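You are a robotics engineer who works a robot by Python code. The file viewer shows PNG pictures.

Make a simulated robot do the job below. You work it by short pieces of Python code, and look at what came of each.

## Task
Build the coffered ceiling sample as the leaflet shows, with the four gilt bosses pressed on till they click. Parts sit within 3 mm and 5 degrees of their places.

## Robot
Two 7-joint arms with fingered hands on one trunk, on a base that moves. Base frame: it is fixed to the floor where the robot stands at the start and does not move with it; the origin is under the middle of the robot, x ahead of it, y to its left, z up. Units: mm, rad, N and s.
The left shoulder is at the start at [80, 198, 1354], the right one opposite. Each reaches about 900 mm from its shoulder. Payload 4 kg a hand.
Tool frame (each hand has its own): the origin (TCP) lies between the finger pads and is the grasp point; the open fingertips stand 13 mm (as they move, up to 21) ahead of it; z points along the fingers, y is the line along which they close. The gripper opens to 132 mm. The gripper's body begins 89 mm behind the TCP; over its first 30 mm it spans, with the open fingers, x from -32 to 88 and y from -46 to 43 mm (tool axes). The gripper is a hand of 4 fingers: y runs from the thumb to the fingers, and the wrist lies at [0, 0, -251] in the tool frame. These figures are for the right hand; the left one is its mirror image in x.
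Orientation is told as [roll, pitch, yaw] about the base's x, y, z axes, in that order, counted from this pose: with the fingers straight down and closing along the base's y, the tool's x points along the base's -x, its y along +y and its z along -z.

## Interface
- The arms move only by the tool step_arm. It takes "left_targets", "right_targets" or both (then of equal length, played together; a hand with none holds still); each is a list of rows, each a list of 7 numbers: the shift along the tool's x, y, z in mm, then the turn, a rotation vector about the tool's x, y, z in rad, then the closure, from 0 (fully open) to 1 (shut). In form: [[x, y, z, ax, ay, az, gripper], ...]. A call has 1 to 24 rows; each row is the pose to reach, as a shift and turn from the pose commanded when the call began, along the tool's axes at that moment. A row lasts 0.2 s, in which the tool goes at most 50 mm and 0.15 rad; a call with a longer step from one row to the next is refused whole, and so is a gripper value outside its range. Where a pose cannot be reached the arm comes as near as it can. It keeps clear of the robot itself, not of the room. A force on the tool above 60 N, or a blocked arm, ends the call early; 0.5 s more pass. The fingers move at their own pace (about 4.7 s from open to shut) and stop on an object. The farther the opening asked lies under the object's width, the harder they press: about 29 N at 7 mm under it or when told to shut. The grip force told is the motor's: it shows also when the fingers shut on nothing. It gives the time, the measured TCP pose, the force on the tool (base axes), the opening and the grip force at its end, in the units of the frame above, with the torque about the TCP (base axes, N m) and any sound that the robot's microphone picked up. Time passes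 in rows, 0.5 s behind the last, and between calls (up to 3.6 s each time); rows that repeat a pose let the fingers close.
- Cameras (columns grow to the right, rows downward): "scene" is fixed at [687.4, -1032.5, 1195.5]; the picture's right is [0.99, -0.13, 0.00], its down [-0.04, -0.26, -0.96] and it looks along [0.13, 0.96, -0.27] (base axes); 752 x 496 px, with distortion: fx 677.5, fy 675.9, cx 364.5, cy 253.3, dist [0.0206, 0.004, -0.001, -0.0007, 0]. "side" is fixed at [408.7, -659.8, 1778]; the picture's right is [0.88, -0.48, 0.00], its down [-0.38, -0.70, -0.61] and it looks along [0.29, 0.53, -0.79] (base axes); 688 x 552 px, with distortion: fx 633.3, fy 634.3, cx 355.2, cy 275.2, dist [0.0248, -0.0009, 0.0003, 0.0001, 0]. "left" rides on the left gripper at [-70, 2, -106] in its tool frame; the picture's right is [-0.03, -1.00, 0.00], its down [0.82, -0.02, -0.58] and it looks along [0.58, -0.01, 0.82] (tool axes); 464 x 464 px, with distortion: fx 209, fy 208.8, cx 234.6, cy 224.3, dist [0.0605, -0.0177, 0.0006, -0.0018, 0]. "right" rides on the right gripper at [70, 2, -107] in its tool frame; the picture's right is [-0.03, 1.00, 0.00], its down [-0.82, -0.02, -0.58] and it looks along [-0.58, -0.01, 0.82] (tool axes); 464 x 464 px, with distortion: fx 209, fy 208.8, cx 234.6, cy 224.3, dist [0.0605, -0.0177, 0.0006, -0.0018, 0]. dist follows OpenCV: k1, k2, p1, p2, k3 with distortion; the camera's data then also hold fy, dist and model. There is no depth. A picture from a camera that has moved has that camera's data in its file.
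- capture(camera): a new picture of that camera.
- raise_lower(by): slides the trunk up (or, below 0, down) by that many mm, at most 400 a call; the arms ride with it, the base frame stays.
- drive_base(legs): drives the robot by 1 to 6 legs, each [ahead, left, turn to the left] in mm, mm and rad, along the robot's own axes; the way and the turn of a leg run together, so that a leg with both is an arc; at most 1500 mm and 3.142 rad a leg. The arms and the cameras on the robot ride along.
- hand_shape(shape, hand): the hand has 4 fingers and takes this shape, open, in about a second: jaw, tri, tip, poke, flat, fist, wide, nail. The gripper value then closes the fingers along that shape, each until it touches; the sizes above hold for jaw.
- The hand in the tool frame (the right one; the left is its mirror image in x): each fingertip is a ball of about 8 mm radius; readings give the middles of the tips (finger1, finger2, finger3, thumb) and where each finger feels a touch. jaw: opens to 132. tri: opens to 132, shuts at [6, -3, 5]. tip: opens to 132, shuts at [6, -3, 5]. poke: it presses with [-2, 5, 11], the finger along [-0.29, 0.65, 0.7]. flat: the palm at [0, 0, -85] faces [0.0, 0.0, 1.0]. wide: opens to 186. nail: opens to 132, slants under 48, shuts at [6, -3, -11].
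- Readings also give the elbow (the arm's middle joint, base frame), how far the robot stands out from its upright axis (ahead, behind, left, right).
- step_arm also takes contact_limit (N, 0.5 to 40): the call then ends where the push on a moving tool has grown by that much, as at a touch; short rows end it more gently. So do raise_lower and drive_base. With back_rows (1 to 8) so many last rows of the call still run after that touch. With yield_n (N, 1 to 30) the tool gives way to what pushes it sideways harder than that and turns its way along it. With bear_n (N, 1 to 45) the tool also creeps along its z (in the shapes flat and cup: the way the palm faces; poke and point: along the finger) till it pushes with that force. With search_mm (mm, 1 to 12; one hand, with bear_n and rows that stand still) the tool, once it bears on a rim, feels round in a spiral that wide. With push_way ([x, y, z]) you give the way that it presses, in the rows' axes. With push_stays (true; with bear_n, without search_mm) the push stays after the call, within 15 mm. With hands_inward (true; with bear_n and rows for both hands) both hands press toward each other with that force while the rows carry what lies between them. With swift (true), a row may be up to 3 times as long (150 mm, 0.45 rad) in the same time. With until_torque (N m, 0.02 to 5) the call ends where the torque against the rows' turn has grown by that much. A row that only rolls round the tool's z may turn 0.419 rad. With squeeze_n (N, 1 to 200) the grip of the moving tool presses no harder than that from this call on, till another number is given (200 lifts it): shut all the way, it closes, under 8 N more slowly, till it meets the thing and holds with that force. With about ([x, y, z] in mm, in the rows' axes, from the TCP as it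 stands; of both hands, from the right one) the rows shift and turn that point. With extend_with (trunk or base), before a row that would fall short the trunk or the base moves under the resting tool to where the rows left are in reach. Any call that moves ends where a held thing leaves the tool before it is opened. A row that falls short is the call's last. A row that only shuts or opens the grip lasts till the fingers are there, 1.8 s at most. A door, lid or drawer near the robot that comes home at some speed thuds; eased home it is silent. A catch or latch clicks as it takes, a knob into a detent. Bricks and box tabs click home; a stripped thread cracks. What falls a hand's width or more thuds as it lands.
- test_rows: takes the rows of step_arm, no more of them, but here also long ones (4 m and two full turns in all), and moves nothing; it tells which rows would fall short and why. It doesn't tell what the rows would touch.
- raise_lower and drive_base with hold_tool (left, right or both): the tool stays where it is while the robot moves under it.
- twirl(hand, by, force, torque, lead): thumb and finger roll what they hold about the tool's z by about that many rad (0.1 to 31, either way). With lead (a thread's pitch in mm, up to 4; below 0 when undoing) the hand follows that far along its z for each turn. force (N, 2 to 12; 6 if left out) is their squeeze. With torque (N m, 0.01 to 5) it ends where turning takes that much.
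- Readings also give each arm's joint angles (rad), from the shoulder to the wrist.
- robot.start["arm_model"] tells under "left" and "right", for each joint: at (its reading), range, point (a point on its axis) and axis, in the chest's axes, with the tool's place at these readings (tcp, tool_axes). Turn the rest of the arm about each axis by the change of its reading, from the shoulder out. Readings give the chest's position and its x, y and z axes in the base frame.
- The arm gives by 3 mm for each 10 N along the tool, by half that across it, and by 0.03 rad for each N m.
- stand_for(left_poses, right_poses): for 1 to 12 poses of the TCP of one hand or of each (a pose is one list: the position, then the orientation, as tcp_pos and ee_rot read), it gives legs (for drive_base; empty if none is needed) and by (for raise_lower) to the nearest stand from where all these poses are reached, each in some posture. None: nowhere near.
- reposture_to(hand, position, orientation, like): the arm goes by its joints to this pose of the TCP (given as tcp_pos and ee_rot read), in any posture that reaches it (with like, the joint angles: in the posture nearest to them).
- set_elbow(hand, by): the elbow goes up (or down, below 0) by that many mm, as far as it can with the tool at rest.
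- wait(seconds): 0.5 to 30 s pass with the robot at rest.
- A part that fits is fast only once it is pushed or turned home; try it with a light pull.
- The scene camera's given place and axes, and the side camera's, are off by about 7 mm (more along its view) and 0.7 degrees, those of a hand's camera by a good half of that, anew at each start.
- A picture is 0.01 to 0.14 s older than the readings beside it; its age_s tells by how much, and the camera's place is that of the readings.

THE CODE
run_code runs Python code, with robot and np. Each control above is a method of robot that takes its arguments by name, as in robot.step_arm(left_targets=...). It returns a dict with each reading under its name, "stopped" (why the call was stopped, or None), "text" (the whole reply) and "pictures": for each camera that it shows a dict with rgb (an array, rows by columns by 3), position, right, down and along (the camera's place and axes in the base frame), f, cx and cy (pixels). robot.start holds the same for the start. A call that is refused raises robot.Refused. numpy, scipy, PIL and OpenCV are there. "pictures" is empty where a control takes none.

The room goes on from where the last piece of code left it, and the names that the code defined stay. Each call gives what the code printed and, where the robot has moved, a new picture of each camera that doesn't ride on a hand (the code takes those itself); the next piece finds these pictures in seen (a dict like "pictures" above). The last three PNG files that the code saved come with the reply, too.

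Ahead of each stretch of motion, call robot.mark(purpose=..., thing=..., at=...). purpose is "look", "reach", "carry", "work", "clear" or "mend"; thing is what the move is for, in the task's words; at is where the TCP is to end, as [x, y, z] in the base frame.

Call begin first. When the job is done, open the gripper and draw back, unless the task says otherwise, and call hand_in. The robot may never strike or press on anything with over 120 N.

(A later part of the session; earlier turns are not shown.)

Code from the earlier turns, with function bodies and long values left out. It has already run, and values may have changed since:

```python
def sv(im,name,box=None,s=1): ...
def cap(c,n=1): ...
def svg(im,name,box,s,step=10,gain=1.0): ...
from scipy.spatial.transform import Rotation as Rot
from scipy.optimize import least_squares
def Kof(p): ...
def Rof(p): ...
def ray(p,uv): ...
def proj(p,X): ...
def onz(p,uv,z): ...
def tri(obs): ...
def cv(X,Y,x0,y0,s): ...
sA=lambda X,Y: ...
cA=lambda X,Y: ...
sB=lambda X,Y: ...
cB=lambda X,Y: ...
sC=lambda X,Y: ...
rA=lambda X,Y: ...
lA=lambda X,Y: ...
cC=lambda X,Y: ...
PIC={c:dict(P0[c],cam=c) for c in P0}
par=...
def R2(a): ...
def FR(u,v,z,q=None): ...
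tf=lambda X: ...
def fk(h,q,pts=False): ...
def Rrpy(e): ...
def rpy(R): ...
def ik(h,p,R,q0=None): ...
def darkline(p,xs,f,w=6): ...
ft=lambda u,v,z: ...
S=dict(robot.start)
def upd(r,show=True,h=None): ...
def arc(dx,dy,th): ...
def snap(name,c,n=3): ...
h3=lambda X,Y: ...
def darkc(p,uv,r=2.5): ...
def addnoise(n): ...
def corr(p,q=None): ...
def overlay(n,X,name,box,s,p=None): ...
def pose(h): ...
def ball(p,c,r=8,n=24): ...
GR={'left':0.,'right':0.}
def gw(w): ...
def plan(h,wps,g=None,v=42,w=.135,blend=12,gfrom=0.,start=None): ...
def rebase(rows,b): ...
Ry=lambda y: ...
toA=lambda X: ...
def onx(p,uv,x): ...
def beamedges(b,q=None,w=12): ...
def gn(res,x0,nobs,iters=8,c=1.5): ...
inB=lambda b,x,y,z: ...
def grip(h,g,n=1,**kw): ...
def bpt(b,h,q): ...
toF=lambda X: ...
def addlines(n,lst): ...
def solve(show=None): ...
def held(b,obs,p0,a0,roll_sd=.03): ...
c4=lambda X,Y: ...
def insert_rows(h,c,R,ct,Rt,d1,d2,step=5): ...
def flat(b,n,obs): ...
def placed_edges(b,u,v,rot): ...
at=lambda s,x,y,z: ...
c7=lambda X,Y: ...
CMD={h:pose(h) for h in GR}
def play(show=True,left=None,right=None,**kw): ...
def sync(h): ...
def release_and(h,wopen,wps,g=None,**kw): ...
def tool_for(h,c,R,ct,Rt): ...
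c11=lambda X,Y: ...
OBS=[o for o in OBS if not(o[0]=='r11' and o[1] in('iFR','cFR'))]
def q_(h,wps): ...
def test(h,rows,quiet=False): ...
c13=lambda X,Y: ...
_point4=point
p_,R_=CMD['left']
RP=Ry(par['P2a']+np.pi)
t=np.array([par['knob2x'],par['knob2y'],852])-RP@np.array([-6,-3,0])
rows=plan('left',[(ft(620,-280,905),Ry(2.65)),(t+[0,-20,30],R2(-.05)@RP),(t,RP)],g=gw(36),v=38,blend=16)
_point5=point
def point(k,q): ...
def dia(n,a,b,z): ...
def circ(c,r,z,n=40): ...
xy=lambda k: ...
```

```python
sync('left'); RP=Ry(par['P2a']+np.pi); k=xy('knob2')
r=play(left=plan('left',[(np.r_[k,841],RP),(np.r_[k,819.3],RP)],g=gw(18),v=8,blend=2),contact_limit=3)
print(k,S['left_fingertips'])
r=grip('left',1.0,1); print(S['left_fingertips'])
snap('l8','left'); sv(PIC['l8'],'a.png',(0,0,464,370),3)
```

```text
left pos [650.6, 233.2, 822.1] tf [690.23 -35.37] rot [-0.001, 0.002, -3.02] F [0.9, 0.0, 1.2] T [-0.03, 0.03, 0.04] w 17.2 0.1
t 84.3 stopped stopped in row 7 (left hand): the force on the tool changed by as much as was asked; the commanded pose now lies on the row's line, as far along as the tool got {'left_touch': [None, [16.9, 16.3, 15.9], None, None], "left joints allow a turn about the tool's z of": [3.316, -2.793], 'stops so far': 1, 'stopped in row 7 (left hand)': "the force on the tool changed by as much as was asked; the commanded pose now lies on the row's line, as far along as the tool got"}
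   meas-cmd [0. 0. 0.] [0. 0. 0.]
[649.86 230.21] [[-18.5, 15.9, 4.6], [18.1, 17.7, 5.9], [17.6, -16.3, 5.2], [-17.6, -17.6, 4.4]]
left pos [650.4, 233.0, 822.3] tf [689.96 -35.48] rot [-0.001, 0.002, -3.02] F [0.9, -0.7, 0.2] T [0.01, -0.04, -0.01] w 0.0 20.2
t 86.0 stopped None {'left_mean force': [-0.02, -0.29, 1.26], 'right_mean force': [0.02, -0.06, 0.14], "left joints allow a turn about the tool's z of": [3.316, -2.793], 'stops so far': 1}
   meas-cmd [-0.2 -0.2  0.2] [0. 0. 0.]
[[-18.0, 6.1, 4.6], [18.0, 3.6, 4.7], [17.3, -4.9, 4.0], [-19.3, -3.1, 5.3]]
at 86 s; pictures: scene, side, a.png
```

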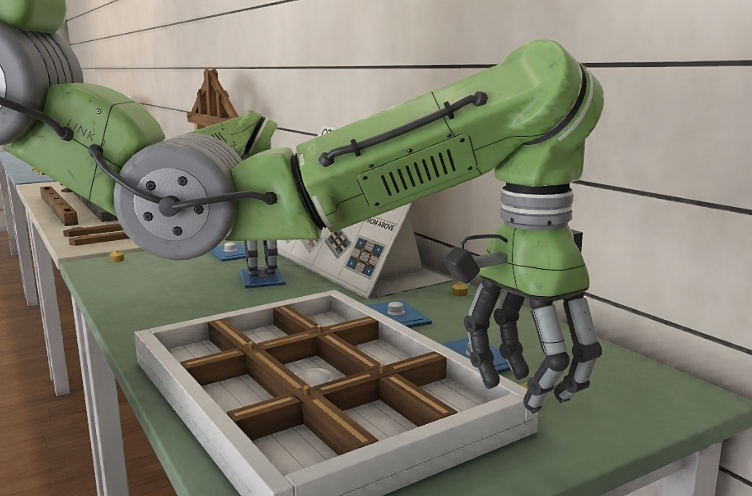

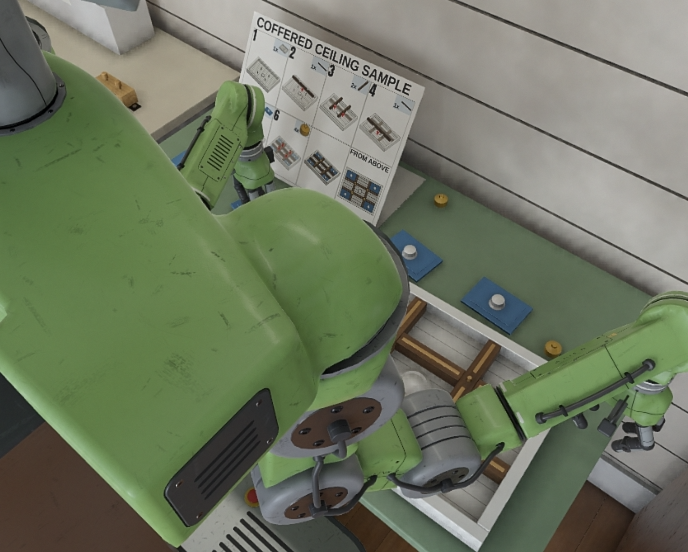

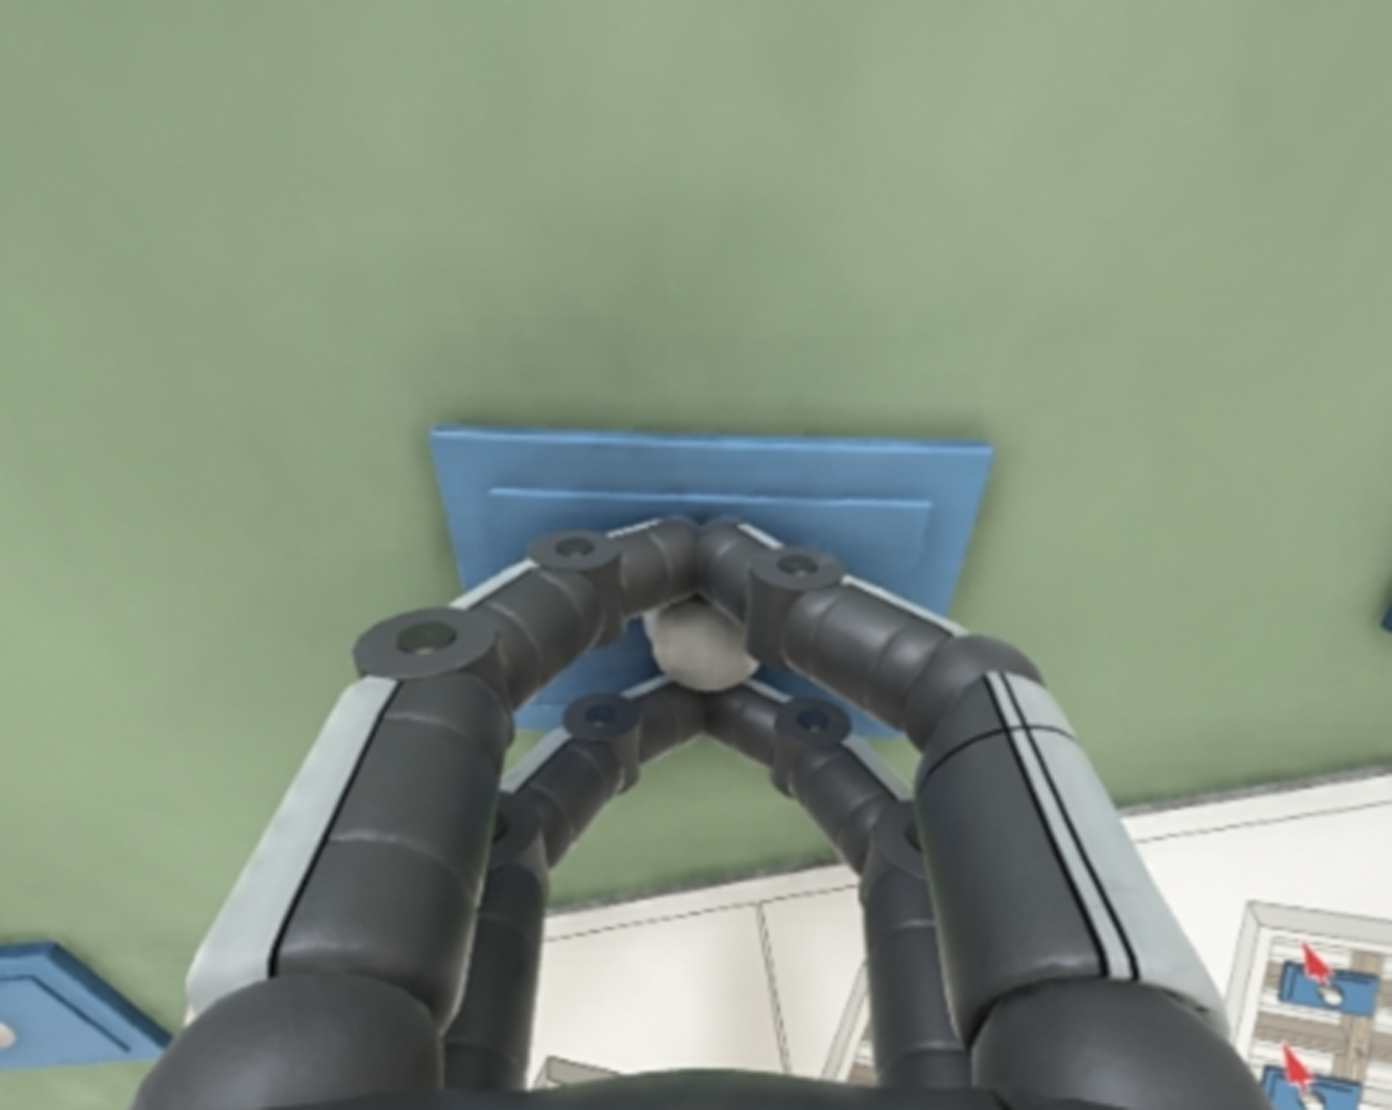

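```python
sgn={'F':1,'N':-1,'L':1,'R':-1}
def ploc(k):
    if k=='knob': return np.array([0,0,par['hk']])
    a=k[0].lower(); return np.array([sgn[k[1]]*par[a+'a'],sgn[k[2]]*par[a+'b'],par[a+'t']])
def panelfit(n,obs,p0,a0,zsd=.5,tsd=.003):
    p=corr(PIC[n])
    def res(x):
        R=R2(a0)@Rot.from_rotvec(x[3:]).as_matrix()
        return np.r_[np.concatenate([(proj(p,p0+x[:3]+R@ploc(k))-h3(*uv))/.4 for k,uv in obs.items()]),x[2]/zsd,x[3:5]/tsd]
    s=least_squares(res,np.zeros(6)); x=s.x; c=p0+x[:3]; R=R2(a0)@Rot.from_rotvec(x[3:]).as_matrix()
    print('shift',x[:3],'rot',x[3:]*1e3,'in tool',PIC[n]['R'].T@(c-PIC[n]['tcp']),'res',s.fun); return c,R
c,R=panelfit('l8',{'PNR':(431,433),'PNL':(995,447),'QNR':(490,491),'QNL':(931,503),'PFR':(514,728)},np.r_[k,par['zt']],par['P2a'])
print(r['text'])
X=[]
for t in S['left_fingertips']: X+=ball(corr(PIC['l8']),pose('left')[0]+pose('left')[1]@np.array(t))
overlay('l8',X+circ(c,12,21.5),'a.png',(175,155,295,265),10)
```

```text
shift [0.81 1.01 0.06] rot [ 5.99  4.83 14.56] in tool [-0.    1.83 24.43] res [ 1.97  3.01  0.02 -1.7   4.45  1.62  0.5  -3.12 -9.35 -0.04  0.11  2.    1.61]
time_s: 86.0
left_tcp_pos: [650.4, 233.0, 822.3]
left_ee_rot: [-0.001, 0.002, -3.02]
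left_wrist_force: [0.9, -0.7, 0.2]
left_mean force: [-0.02, -0.29, 1.26]
left_wrist_torque: [0.01, -0.04, -0.01]
left_gripper_width: 0.0
left_gripper_force: 20.2
left_shape: tri
left_fingertips: [[-18.0, 6.1, 4.6], [18.0, 3.6, 4.7], [17.3, -4.9, 4.0], [-19.3, -3.1, 5.3]]
left_joint angles: [0.368, 0.056, 0.473, 1.215, 2.388, 2.164, 0.176]
left_elbow: [425.8, 18.8, 1056.4]
right_tcp_pos: [903.9, -490.7, 914.6]
right_ee_rot: [-0.003, -0.001, 0.4]
right_wrist_force: [0.1, -0.2, -0.1]
right_mean force: [0.02, -0.06, 0.14]
right_wrist_torque: [0.01, 0.01, -0.01]
right_gripper_width: 37.8
right_gripper_force: 0.0
right_shape: jaw
right_fingertips: [[17.9, 26.5, 4.6], [-18.6, 26.5, 5.1], [-18.7, -27.1, 5.9], [18.3, -26.9, 4.8]]
right_joint angles: [0.534, -0.136, 0.911, 1.162, 2.15, 2.51, 0.04]
right_elbow: [606.3, -448.9, 1090.2]
left joints allow a turn about the tool's z of: [3.316, -2.793]
trunk travel left (down, up): [-762.0, 78.0]
robot x, y, heading: [337.5, -275.8, 0.394]
stands out: [544.0, 275.0, 409.0, 477.0]
chest position: [339.7, -280.0, 1352.5]
chest axes: [[0.9233, 0.3841, -0.0019], [-0.3841, 0.9233, 0.0003], [0.0019, 0.0005, 1.0]]
stops so far: 1
at 86 s; pictures: a.png
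```

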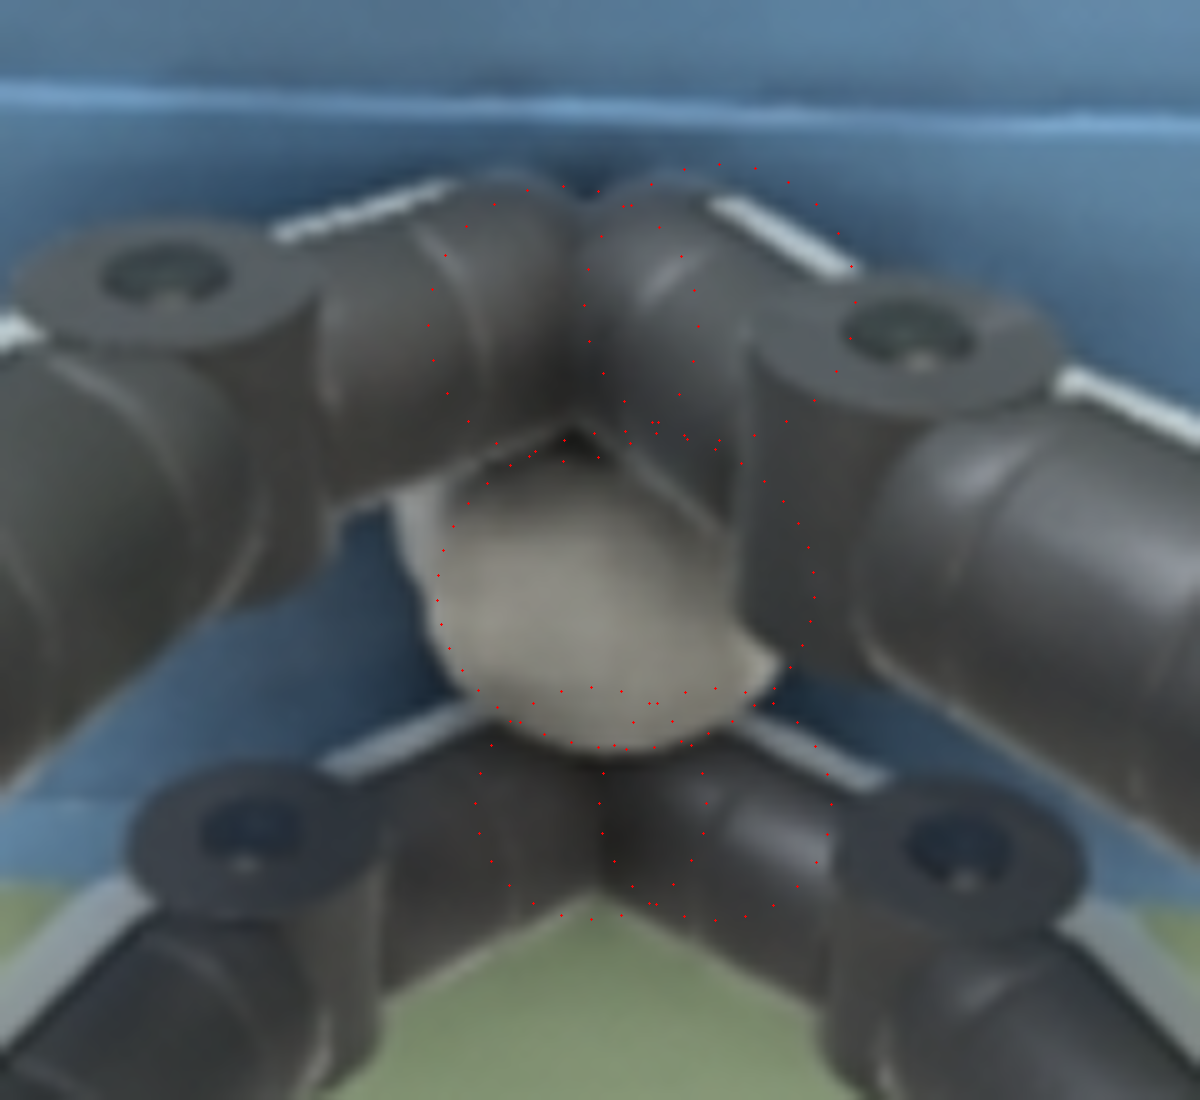

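```python
robot.mark(purpose='carry',thing='first blue panel',at=[*map(float,FR(100,143,44))])
r=play(left=[[0,0,-3,0,0,0,1.],[0,0,-7,0,0,0,1.],[0,0,-11,0,0,0,1.]]); print(S['left_fingertips'])
snap('l9','left'); sv(PIC['l9'],'a.png',(0,0,464,370),3)
snap('c15','scene'); sv(PIC['c15'],'b.png',(220,230,310,300),10)
```

```text
left pos [651.5, 232.1, 832.9] tf [690.63 -36.73] rot [-0.001, 0.002, -3.02] F [-0.5, -0.2, -0.9] T [0.0, 0.0, -0.03] w 0.0 25.5
t 87.1 stopped None {"left joints allow a turn about the tool's z of": [3.316, -2.793], 'stops so far': 1}
   meas-cmd [ 0.92 -1.09 -0.2 ] [0. 0. 0.]
[[-18.0, 6.1, 4.6], [18.0, 3.6, 4.7], [18.0, -6.4, 4.7], [-19.3, -3.8, 4.8]]
at 87 s; pictures: scene, side, a.png, b.png
```

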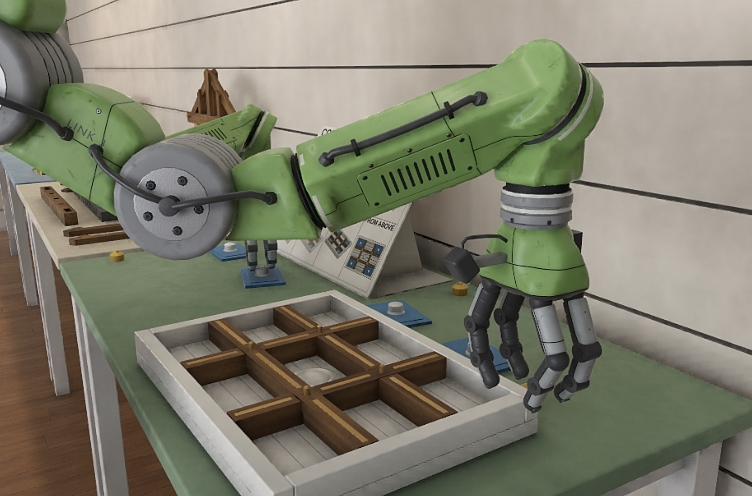

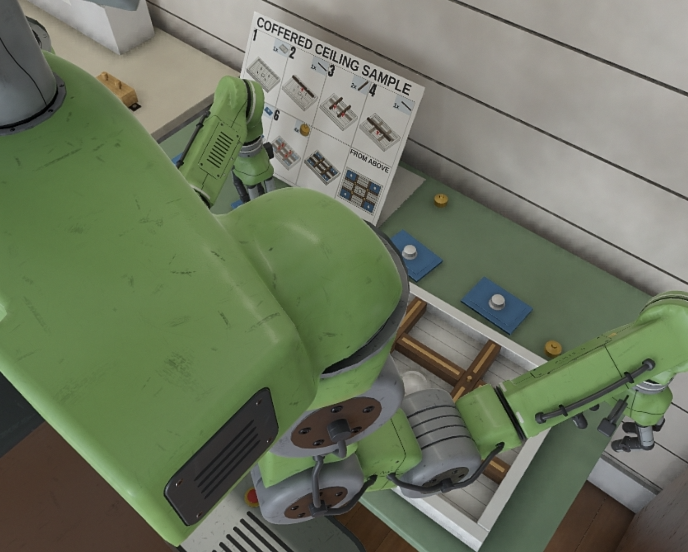

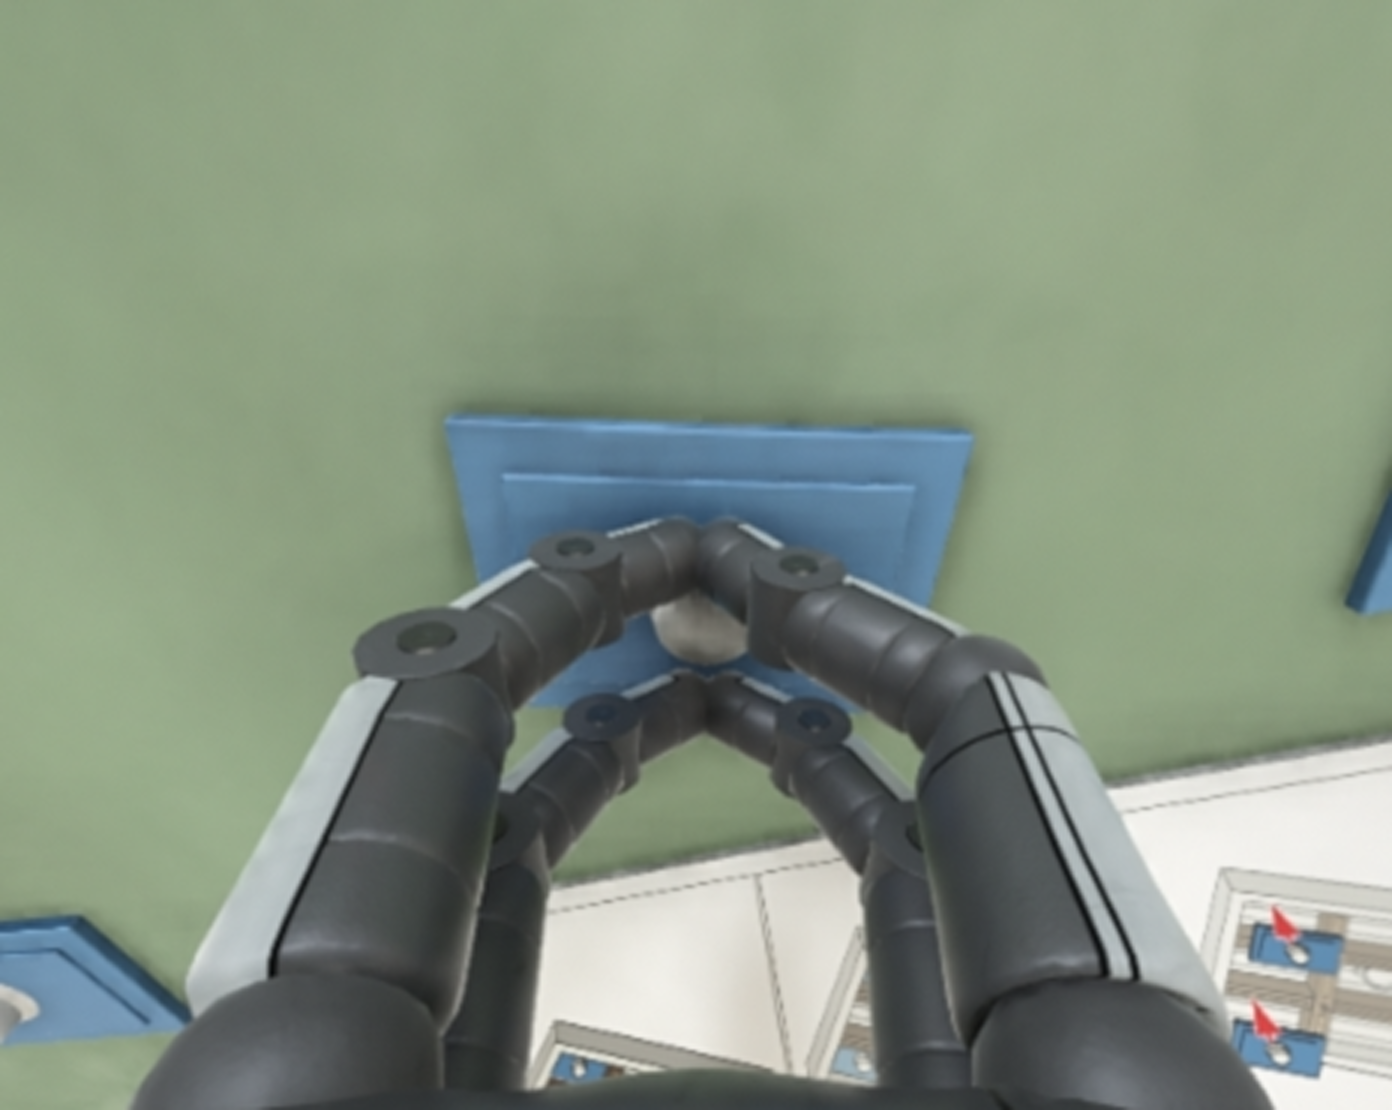

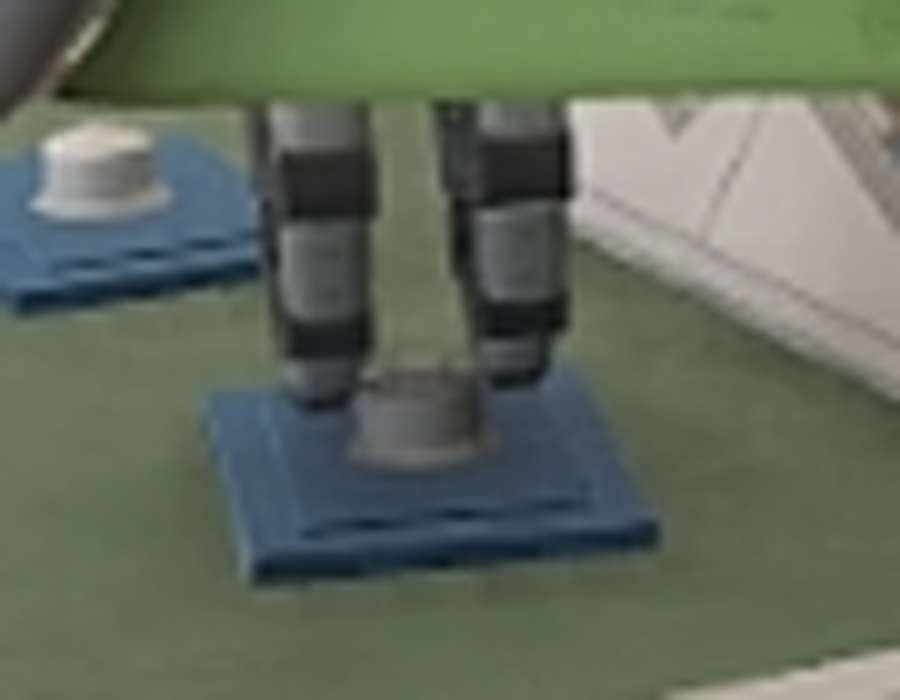

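```python
c2,R2p=panelfit('l9',{'PNR':(445,421),'PNL':(973,435),'QNR':(502,476),'QNL':(914,488)},np.r_[k,par['zt']],par['P2a'],.5,.001)
yaw=lambda R:float(np.arctan2(R[1,0],R[0,0]))
LEAN=np.radians(35)
GT={'left':np.array([-18,0,4.5]),'right':np.array([18,0,4.5])}
def lean(h,G,a,th=LEAN):
    R=Ry(a+(np.pi if h=='left' else 0))@Rot.from_rotvec([0,th if h=='left' else -th,0]).as_matrix()
    return np.array(G,float)-R@GT[h],R
def Gof(h): p,R=pose(h); return p+R@GT[h]
sync('left'); a2=yaw(R2p)
full=plan('left',[lean('left',np.r_[c2[:2],833],a2),lean('left',np.r_[c2[:2],817],a2),lean('left',np.r_[c2[:2],875],a2),lean('left',ft(705,-200,890),.3),lean('left',FR(100,143,80),par['fa']),lean('left',FR(100,143,38),par['fa'])])
if 'every row' in test('left',full):
    robot.mark(purpose='mend',thing='first blue panel',at=list(map(float,lean('left',np.r_[c2[:2],817.5],a2)[0])))
    r=play(left=plan('left',[lean('left',Gof('left')+[0,0,6],a2,.25),lean('left',np.r_[c2[:2],830],a2)],g=gw(34),v=30,w=.115,blend=6)); print(Gof('left'),c2,S['left_fingertips'],S['left_joint angles'],S['left_elbow'])
snap('l10','left'); sv(PIC['l10'],'a.png',(0,0,464,370),3)
snap('c15','scene'); sv(PIC['c15'],'b.png',(200,220,310,300),10)
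```

```text
shift [1.48 0.77 0.45] rot [0.03 0.05 1.22] in tool [-0.36  1.14 34.64] res [-0.07  0.14 -0.32  0.83  0.61 -0.19 -0.2  -1.11  0.9   0.03  0.05]
17 left hand would fall short: row 5, 6, 7, 8 (row 5: joint 5 at its end (1 is at the shoulder); short by 3.0 mm and 0.122 rad; another posture of the arm reaches the last pose; with extend_with the robot looks for a place from which the rows are in reach)
at 87 s; pictures: scene, side, a.png, b.png
```

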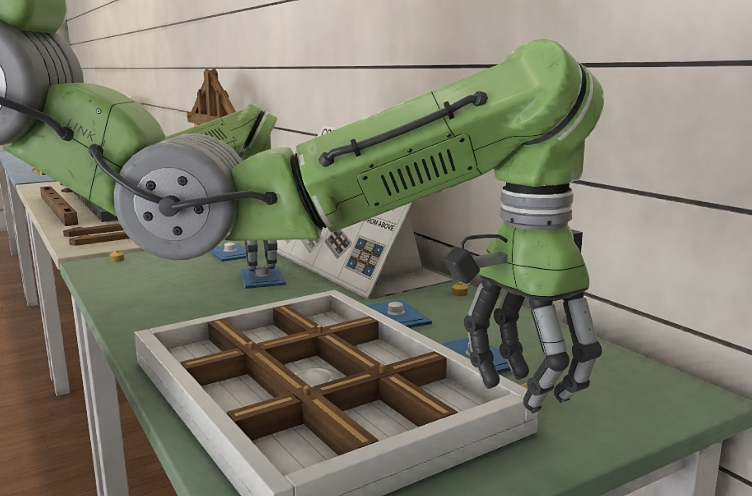

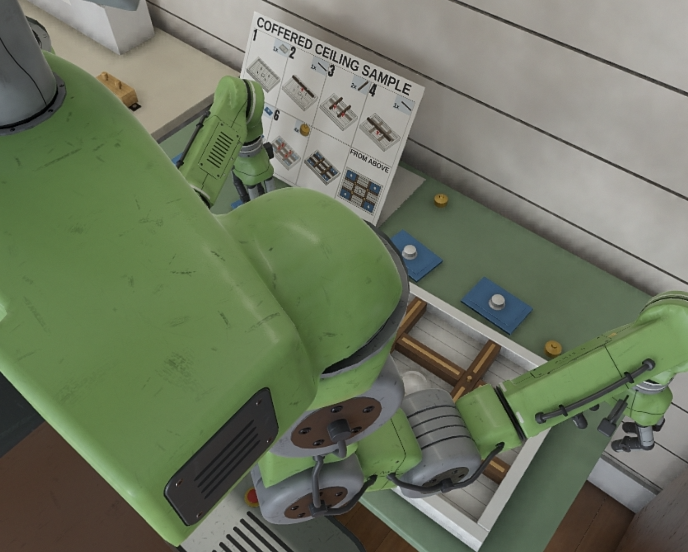

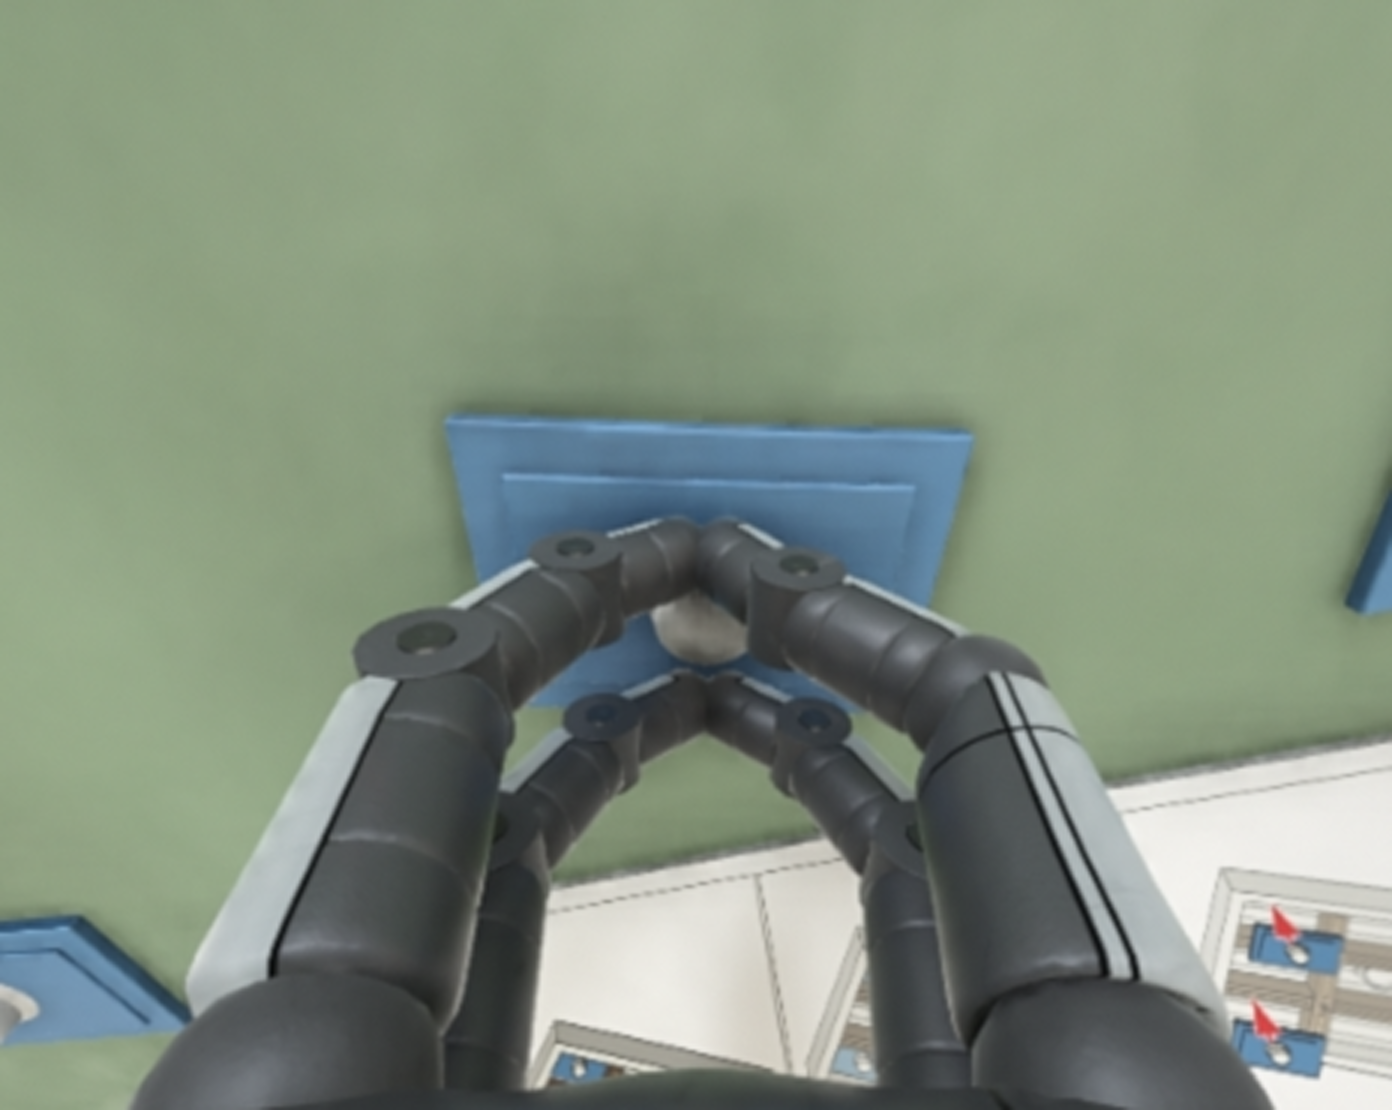

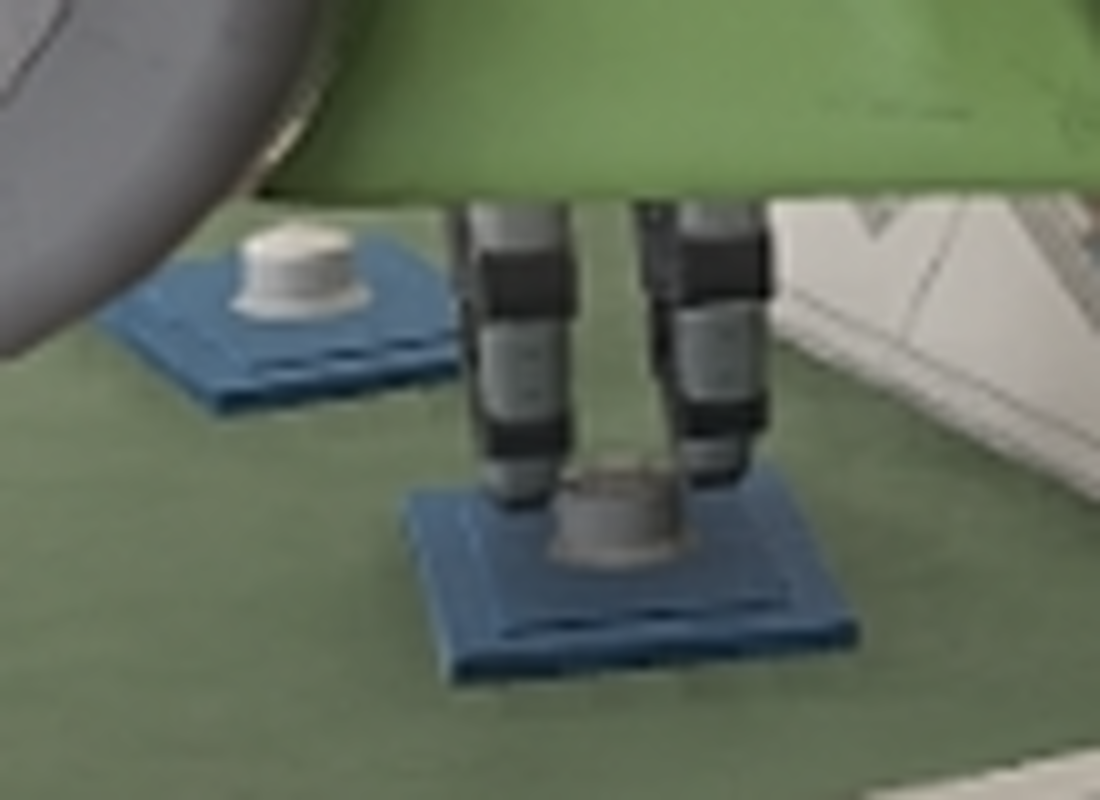

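```python
def soft(h,g=.4):
    (p,R),(pm,Rm)=CMD[h],pose(h); CMD[h]=(p+g*(pm-p),Rot.from_rotvec(g*Rot.from_matrix(Rm@R.T).as_rotvec()).as_matrix()@R)
def pinch(h,xy_,z,a):
    R=Ry(a+np.pi/2); return np.r_[xy_[:2],z]-R@(GT[h]*[1,1,0]),R
full=plan('left',[pinch('left',c2,840,a2),pinch('left',c2,821,a2),pinch('left',c2,880,a2),pinch('left',FR(100,143,0),885,par['fa']),pinch('left',FR(100,143,0),842,par['fa'])])
if 'every row' in test('left',full):
    robot.mark(purpose='mend',thing='first blue panel',at=list(map(float,pinch('left',c2,822,a2)[0])))
    p_,R_=CMD['left']
    r=play(left=plan('left',[(p_+[0,0,9],R2(-.2)@R_),pinch('left',c2,841,a2+.15),pinch('left',c2,834,a2)],g=gw(33),v=30,w=.135,blend=6,start=CMD['left'])); print(Gof('left'),c2,S['left_fingertips'])
snap('l10','left'); sv(PIC['l10'],'a.png',(0,0,464,370),3)
```

```text
24 every row is in reach
left pos [653.9, 212.5, 834.4] tf [685.3  -55.75] rot [0.002, -0.002, 1.692] F [-0.5, -0.1, 1.6] T [0.0, -0.01, -0.01] w 33.6 0.0
t 90.5 stopped None {"left joints allow a turn about the tool's z of": [1.745, -4.363], 'stops so far': 1}
   meas-cmd [ 0.36 -0.61  0.4 ] [ 1.74  2.23 -1.37]
[651.71 230.38 829.94] [651.34 230.97 798.25] [[-17.8, 25.3, 6.2], [18.1, 24.7, 5.1], [17.4, -24.4, 5.5], [-19.1, -24.2, 4.7]]
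at 90 s; pictures: scene, side, a.png
```

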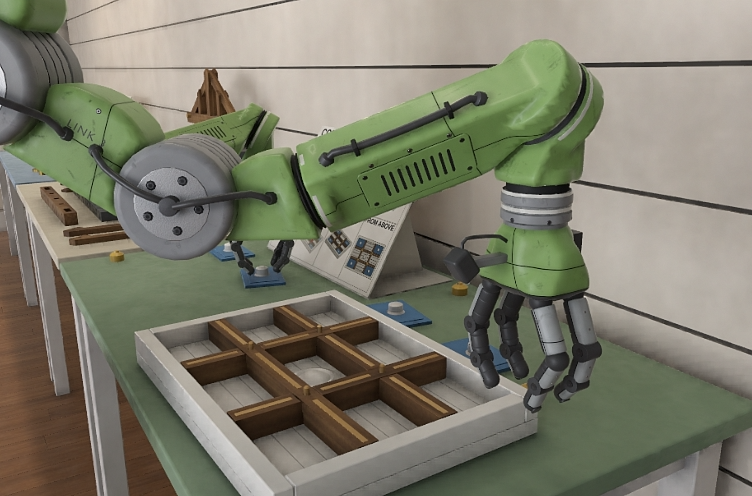

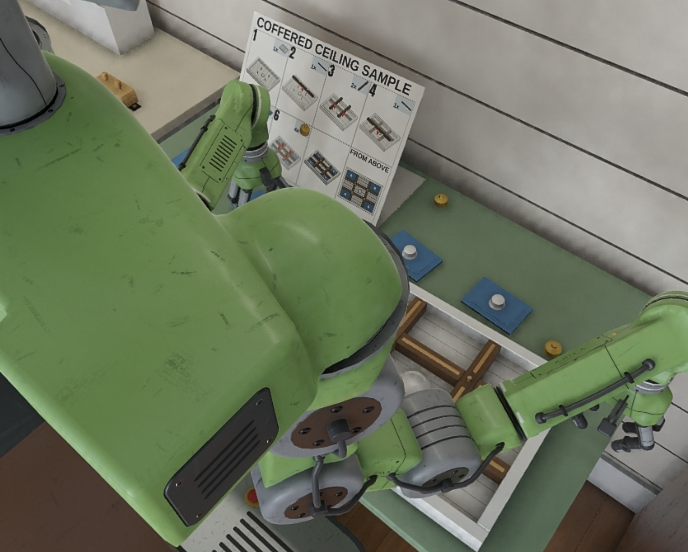

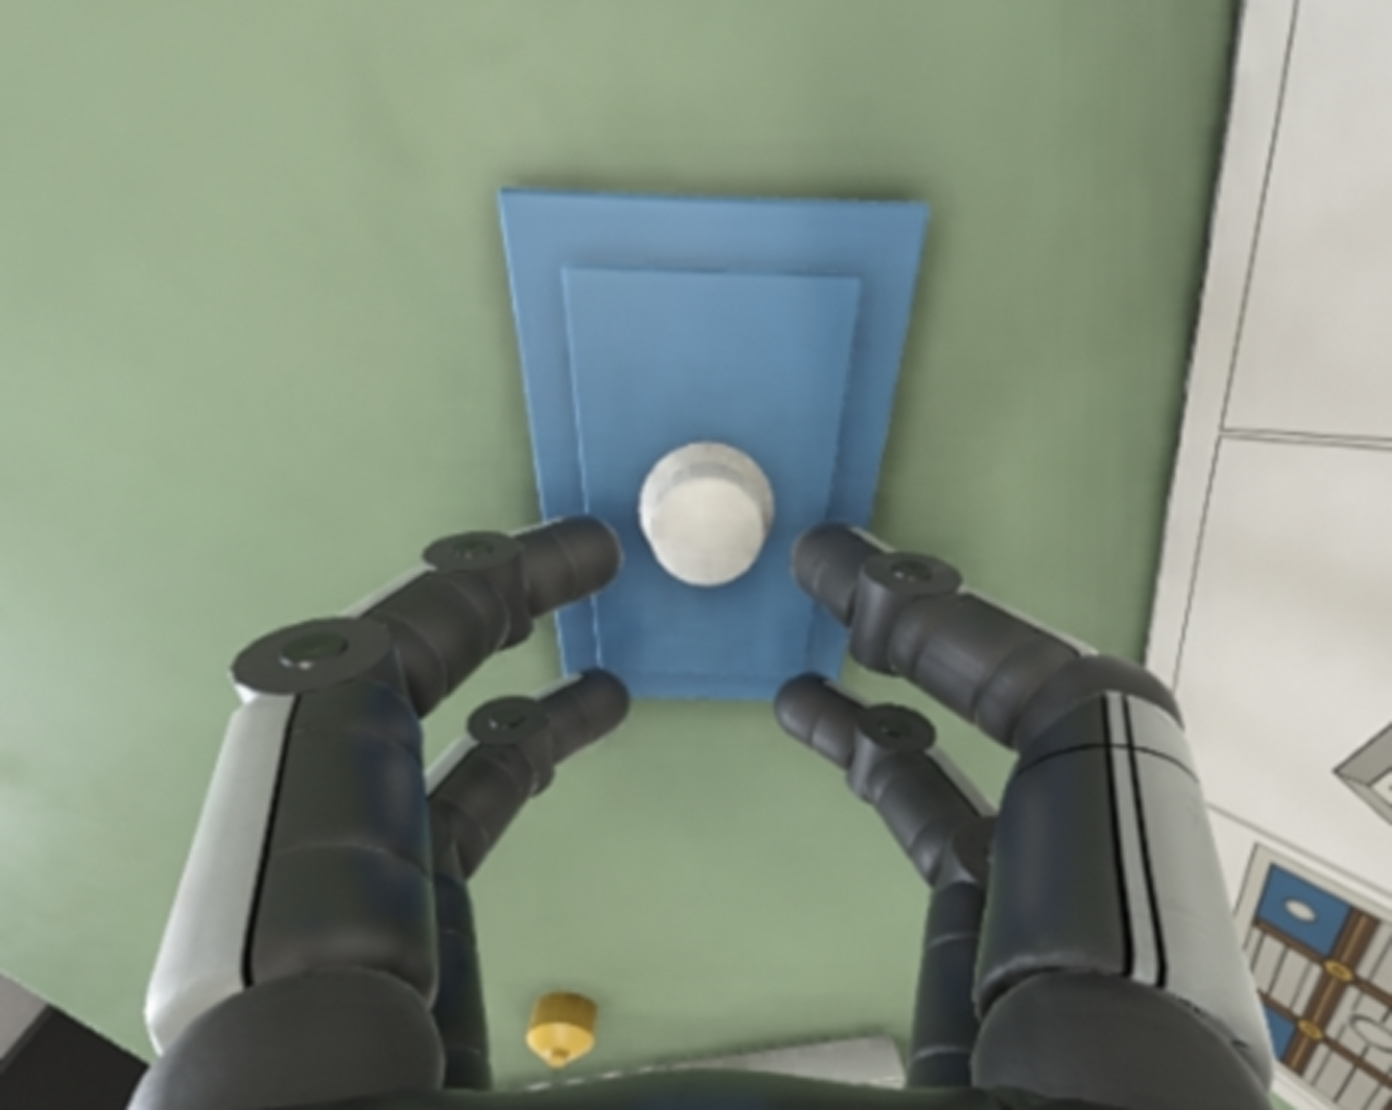

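```python
c2,R2p=panelfit('l10',{'PNL':(499,187),'PFL':(930,204),'QNL':(562,267),'QFL':(861,278),'knob':(706,533)},np.r_[c2[:2],par['zt']],a2,.5,.001)
soft('left',.6)
r=play(left=plan('left',[pinch('left',c2,821.6,a2)],v=5,start=CMD['left']),contact_limit=3)
r=grip('left',gw(17),1,squeeze_n=9); print(S['left_fingertips'])
snap('l11','left'); sv(PIC['l11'],'a.png',(0,0,464,370),3)
```

```text
shift [-0.16  1.11  0.89] rot [ 0.21 -0.06 -5.73] in tool [-19.7    0.26  35.75] res [-0.12  0.98 -1.36  1.08  1.93 -1.77 -0.44 -1.66  0.06  0.9   1.78  0.21 -0.06]
left pos [651.5, 214.3, 823.0] tf [683.78 -53.16] rot [0.002, -0.002, 1.694] F [-0.6, 0.0, 1.1] T [-0.01, 0.01, 0.01] w 33.6 0.1
t 91.8 stopped None {'left_touch': [[-16.6, 24.2, 14.6], None, None, None], "left joints allow a turn about the tool's z of": [1.745, -4.363], 'stops so far': 1}
   meas-cmd [-1.89  0.08  1.4 ] [1.74 2.23 0.63]
left pos [651.5, 214.3, 822.7] tf [683.78 -53.16] rot [0.002, -0.002, 1.694] F [-0.4, -0.5, -1.0] T [-0.02, -0.03, 0.0] w 20.7 4.0
t 93.1 stopped None {'left_mean force': [-0.11, 0.12, 0.33], 'left_touch': [[-18.3, 11.1, 4.7], None, None, [-18.5, -12.8, 5.8]], 'right_mean force': [0.09, 0.02, -0.22], "left joints allow a turn about the tool's z of": [1.745, -4.363], 'stops so far': 1}
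   meas-cmd [-1.89  0.08  1.1 ] [1.74 2.23 0.63]
[[-18.5, 15.6, 4.8], [17.9, 8.6, 1.2], [17.7, -9.0, 1.9], [-19.2, -18.5, 5.6]]
at 93 s; pictures: scene, side, a.png
```

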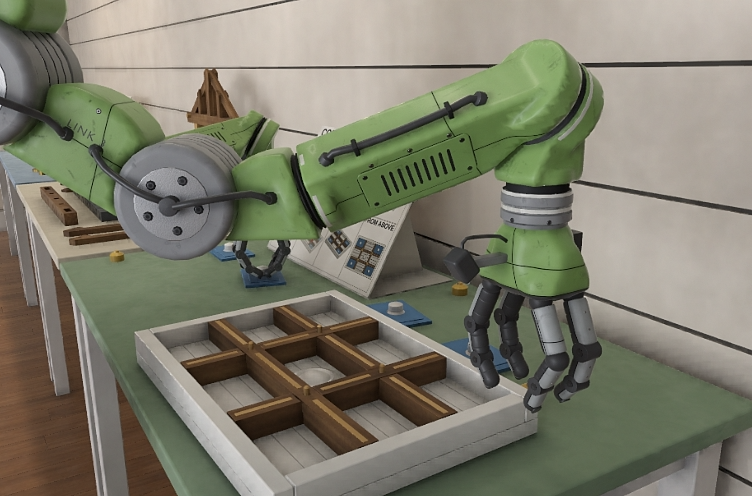

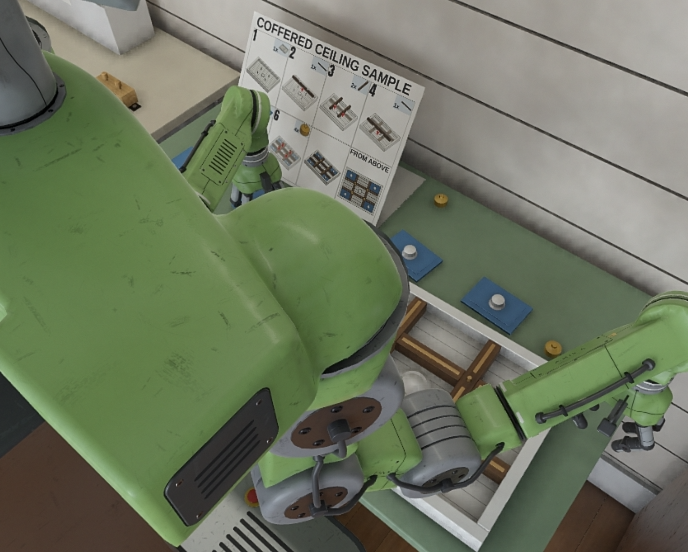

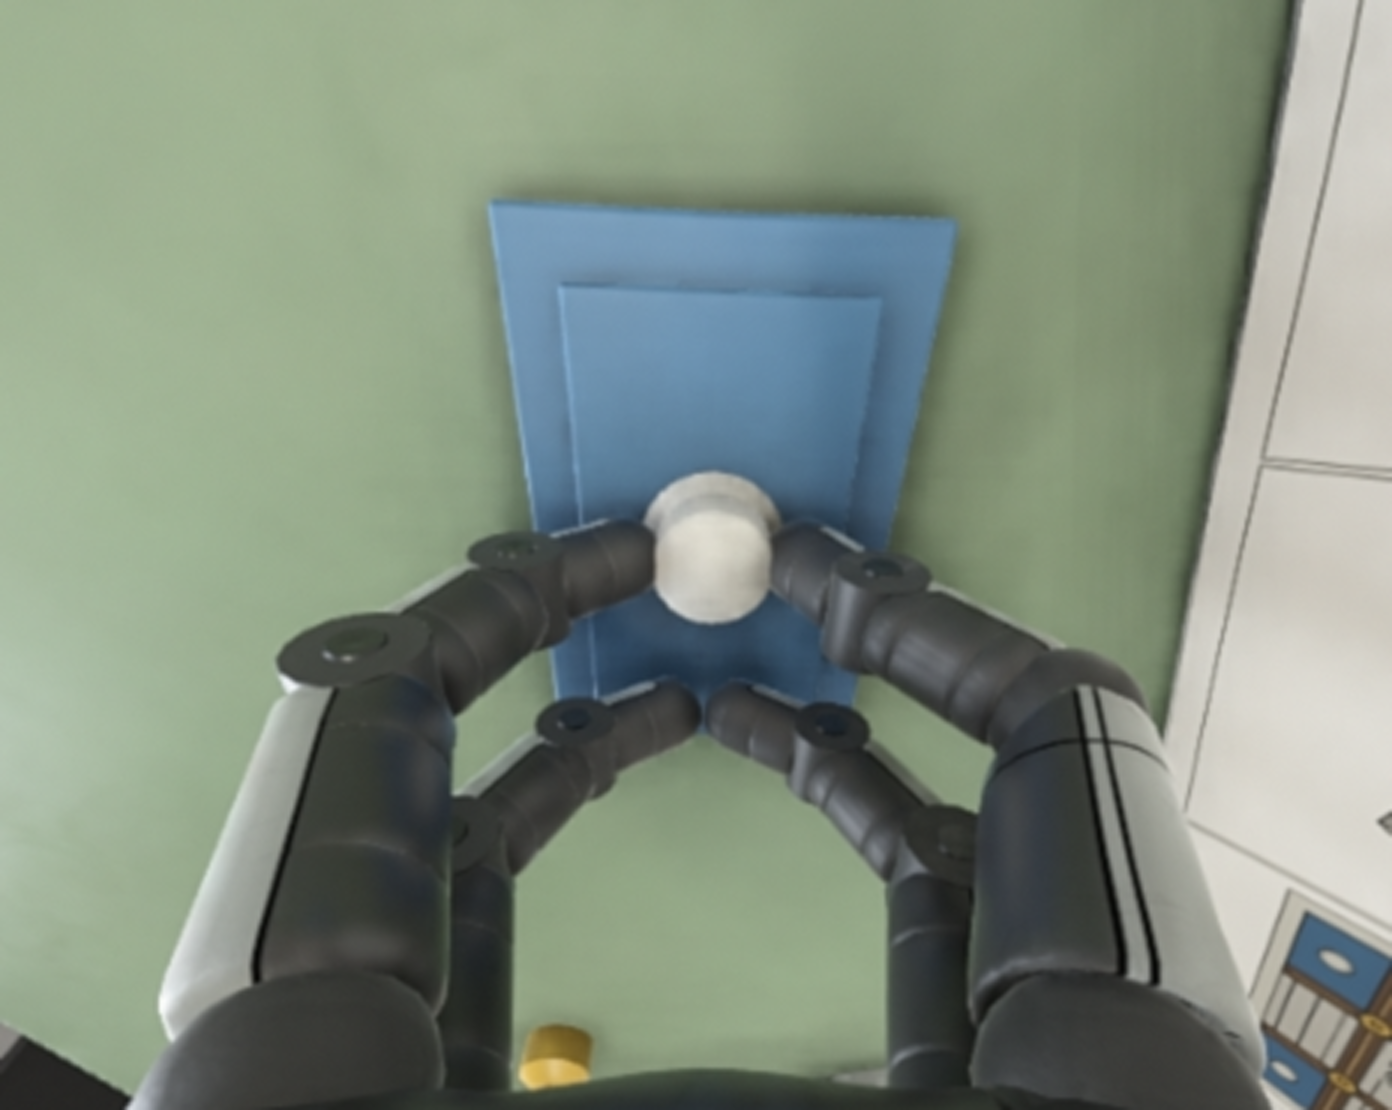

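```python
c2,R2p=panelfit('l11',{'PNL':(488,201),'PFL':(958,221),'QNL':(557,285),'QFL':(882,298),'knob':(713,570)},np.r_[c2[:2],par['zt']],a2,1,.001)
CU=(62+par['iu'])/2; CV=(87+par['iv'])/2; print(CU,CV)
tgt,Rf=tool_for('left',c2,R2p,FR(CU,CV,55),R2(par['fa'])); soft('left'); p_,R_=CMD['left']
rows=plan('left',[(p_+[0,0,45],R_),(p_+ft(-5,-70,68),R_),(tgt+ft(0,25,12),Rf),(tgt,Rf)],v=32,blend=9,start=CMD['left'])
if 'every row' in test('left',rows):
    robot.mark(purpose='carry',thing='first blue panel',at=[*map(float,tgt[:2]),843])
    play(left=rows)
snap('l12','left'); sv(PIC['l12'],'a.png',(0,0,464,370),3)
snap('c16','scene'); sv(PIC['c16'],'b.png',(260,240,400,350),9)
```

```text
shift [ 0.09 -0.45  1.23] rot [ 0.1   0.01 -4.92] in tool [-17.18  -1.95  23.7 ] res [-0.31  0.22 -0.71 -0.06  2.04 -0.57 -0.31 -0.85 -0.78  1.28  1.23  0.1   0.01]
99.98622086771992 143.1931205407915
15 every row is in reach
left pos [756.8, -113.1, 876.5] tf [ 654.85 -395.86] rot [0.005, -0.003, 2.014] F [-0.1, -0.9, -0.2] T [-0.04, -0.02, -0.01] w 18.2 2.6
t 97.2 stopped None {'left_touch': [[-17.6, 10.3, 5.8], None, None, [-18.4, -12.1, 6.0]], "left joints allow a turn about the tool's z of": [2.793, -3.491], 'stops so far': 1}
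   meas-cmd [ 0.83 -2.21  0.03] [-0.3   3.19 -0.55]
at 97 s; pictures: scene, side, a.png, b.png
```

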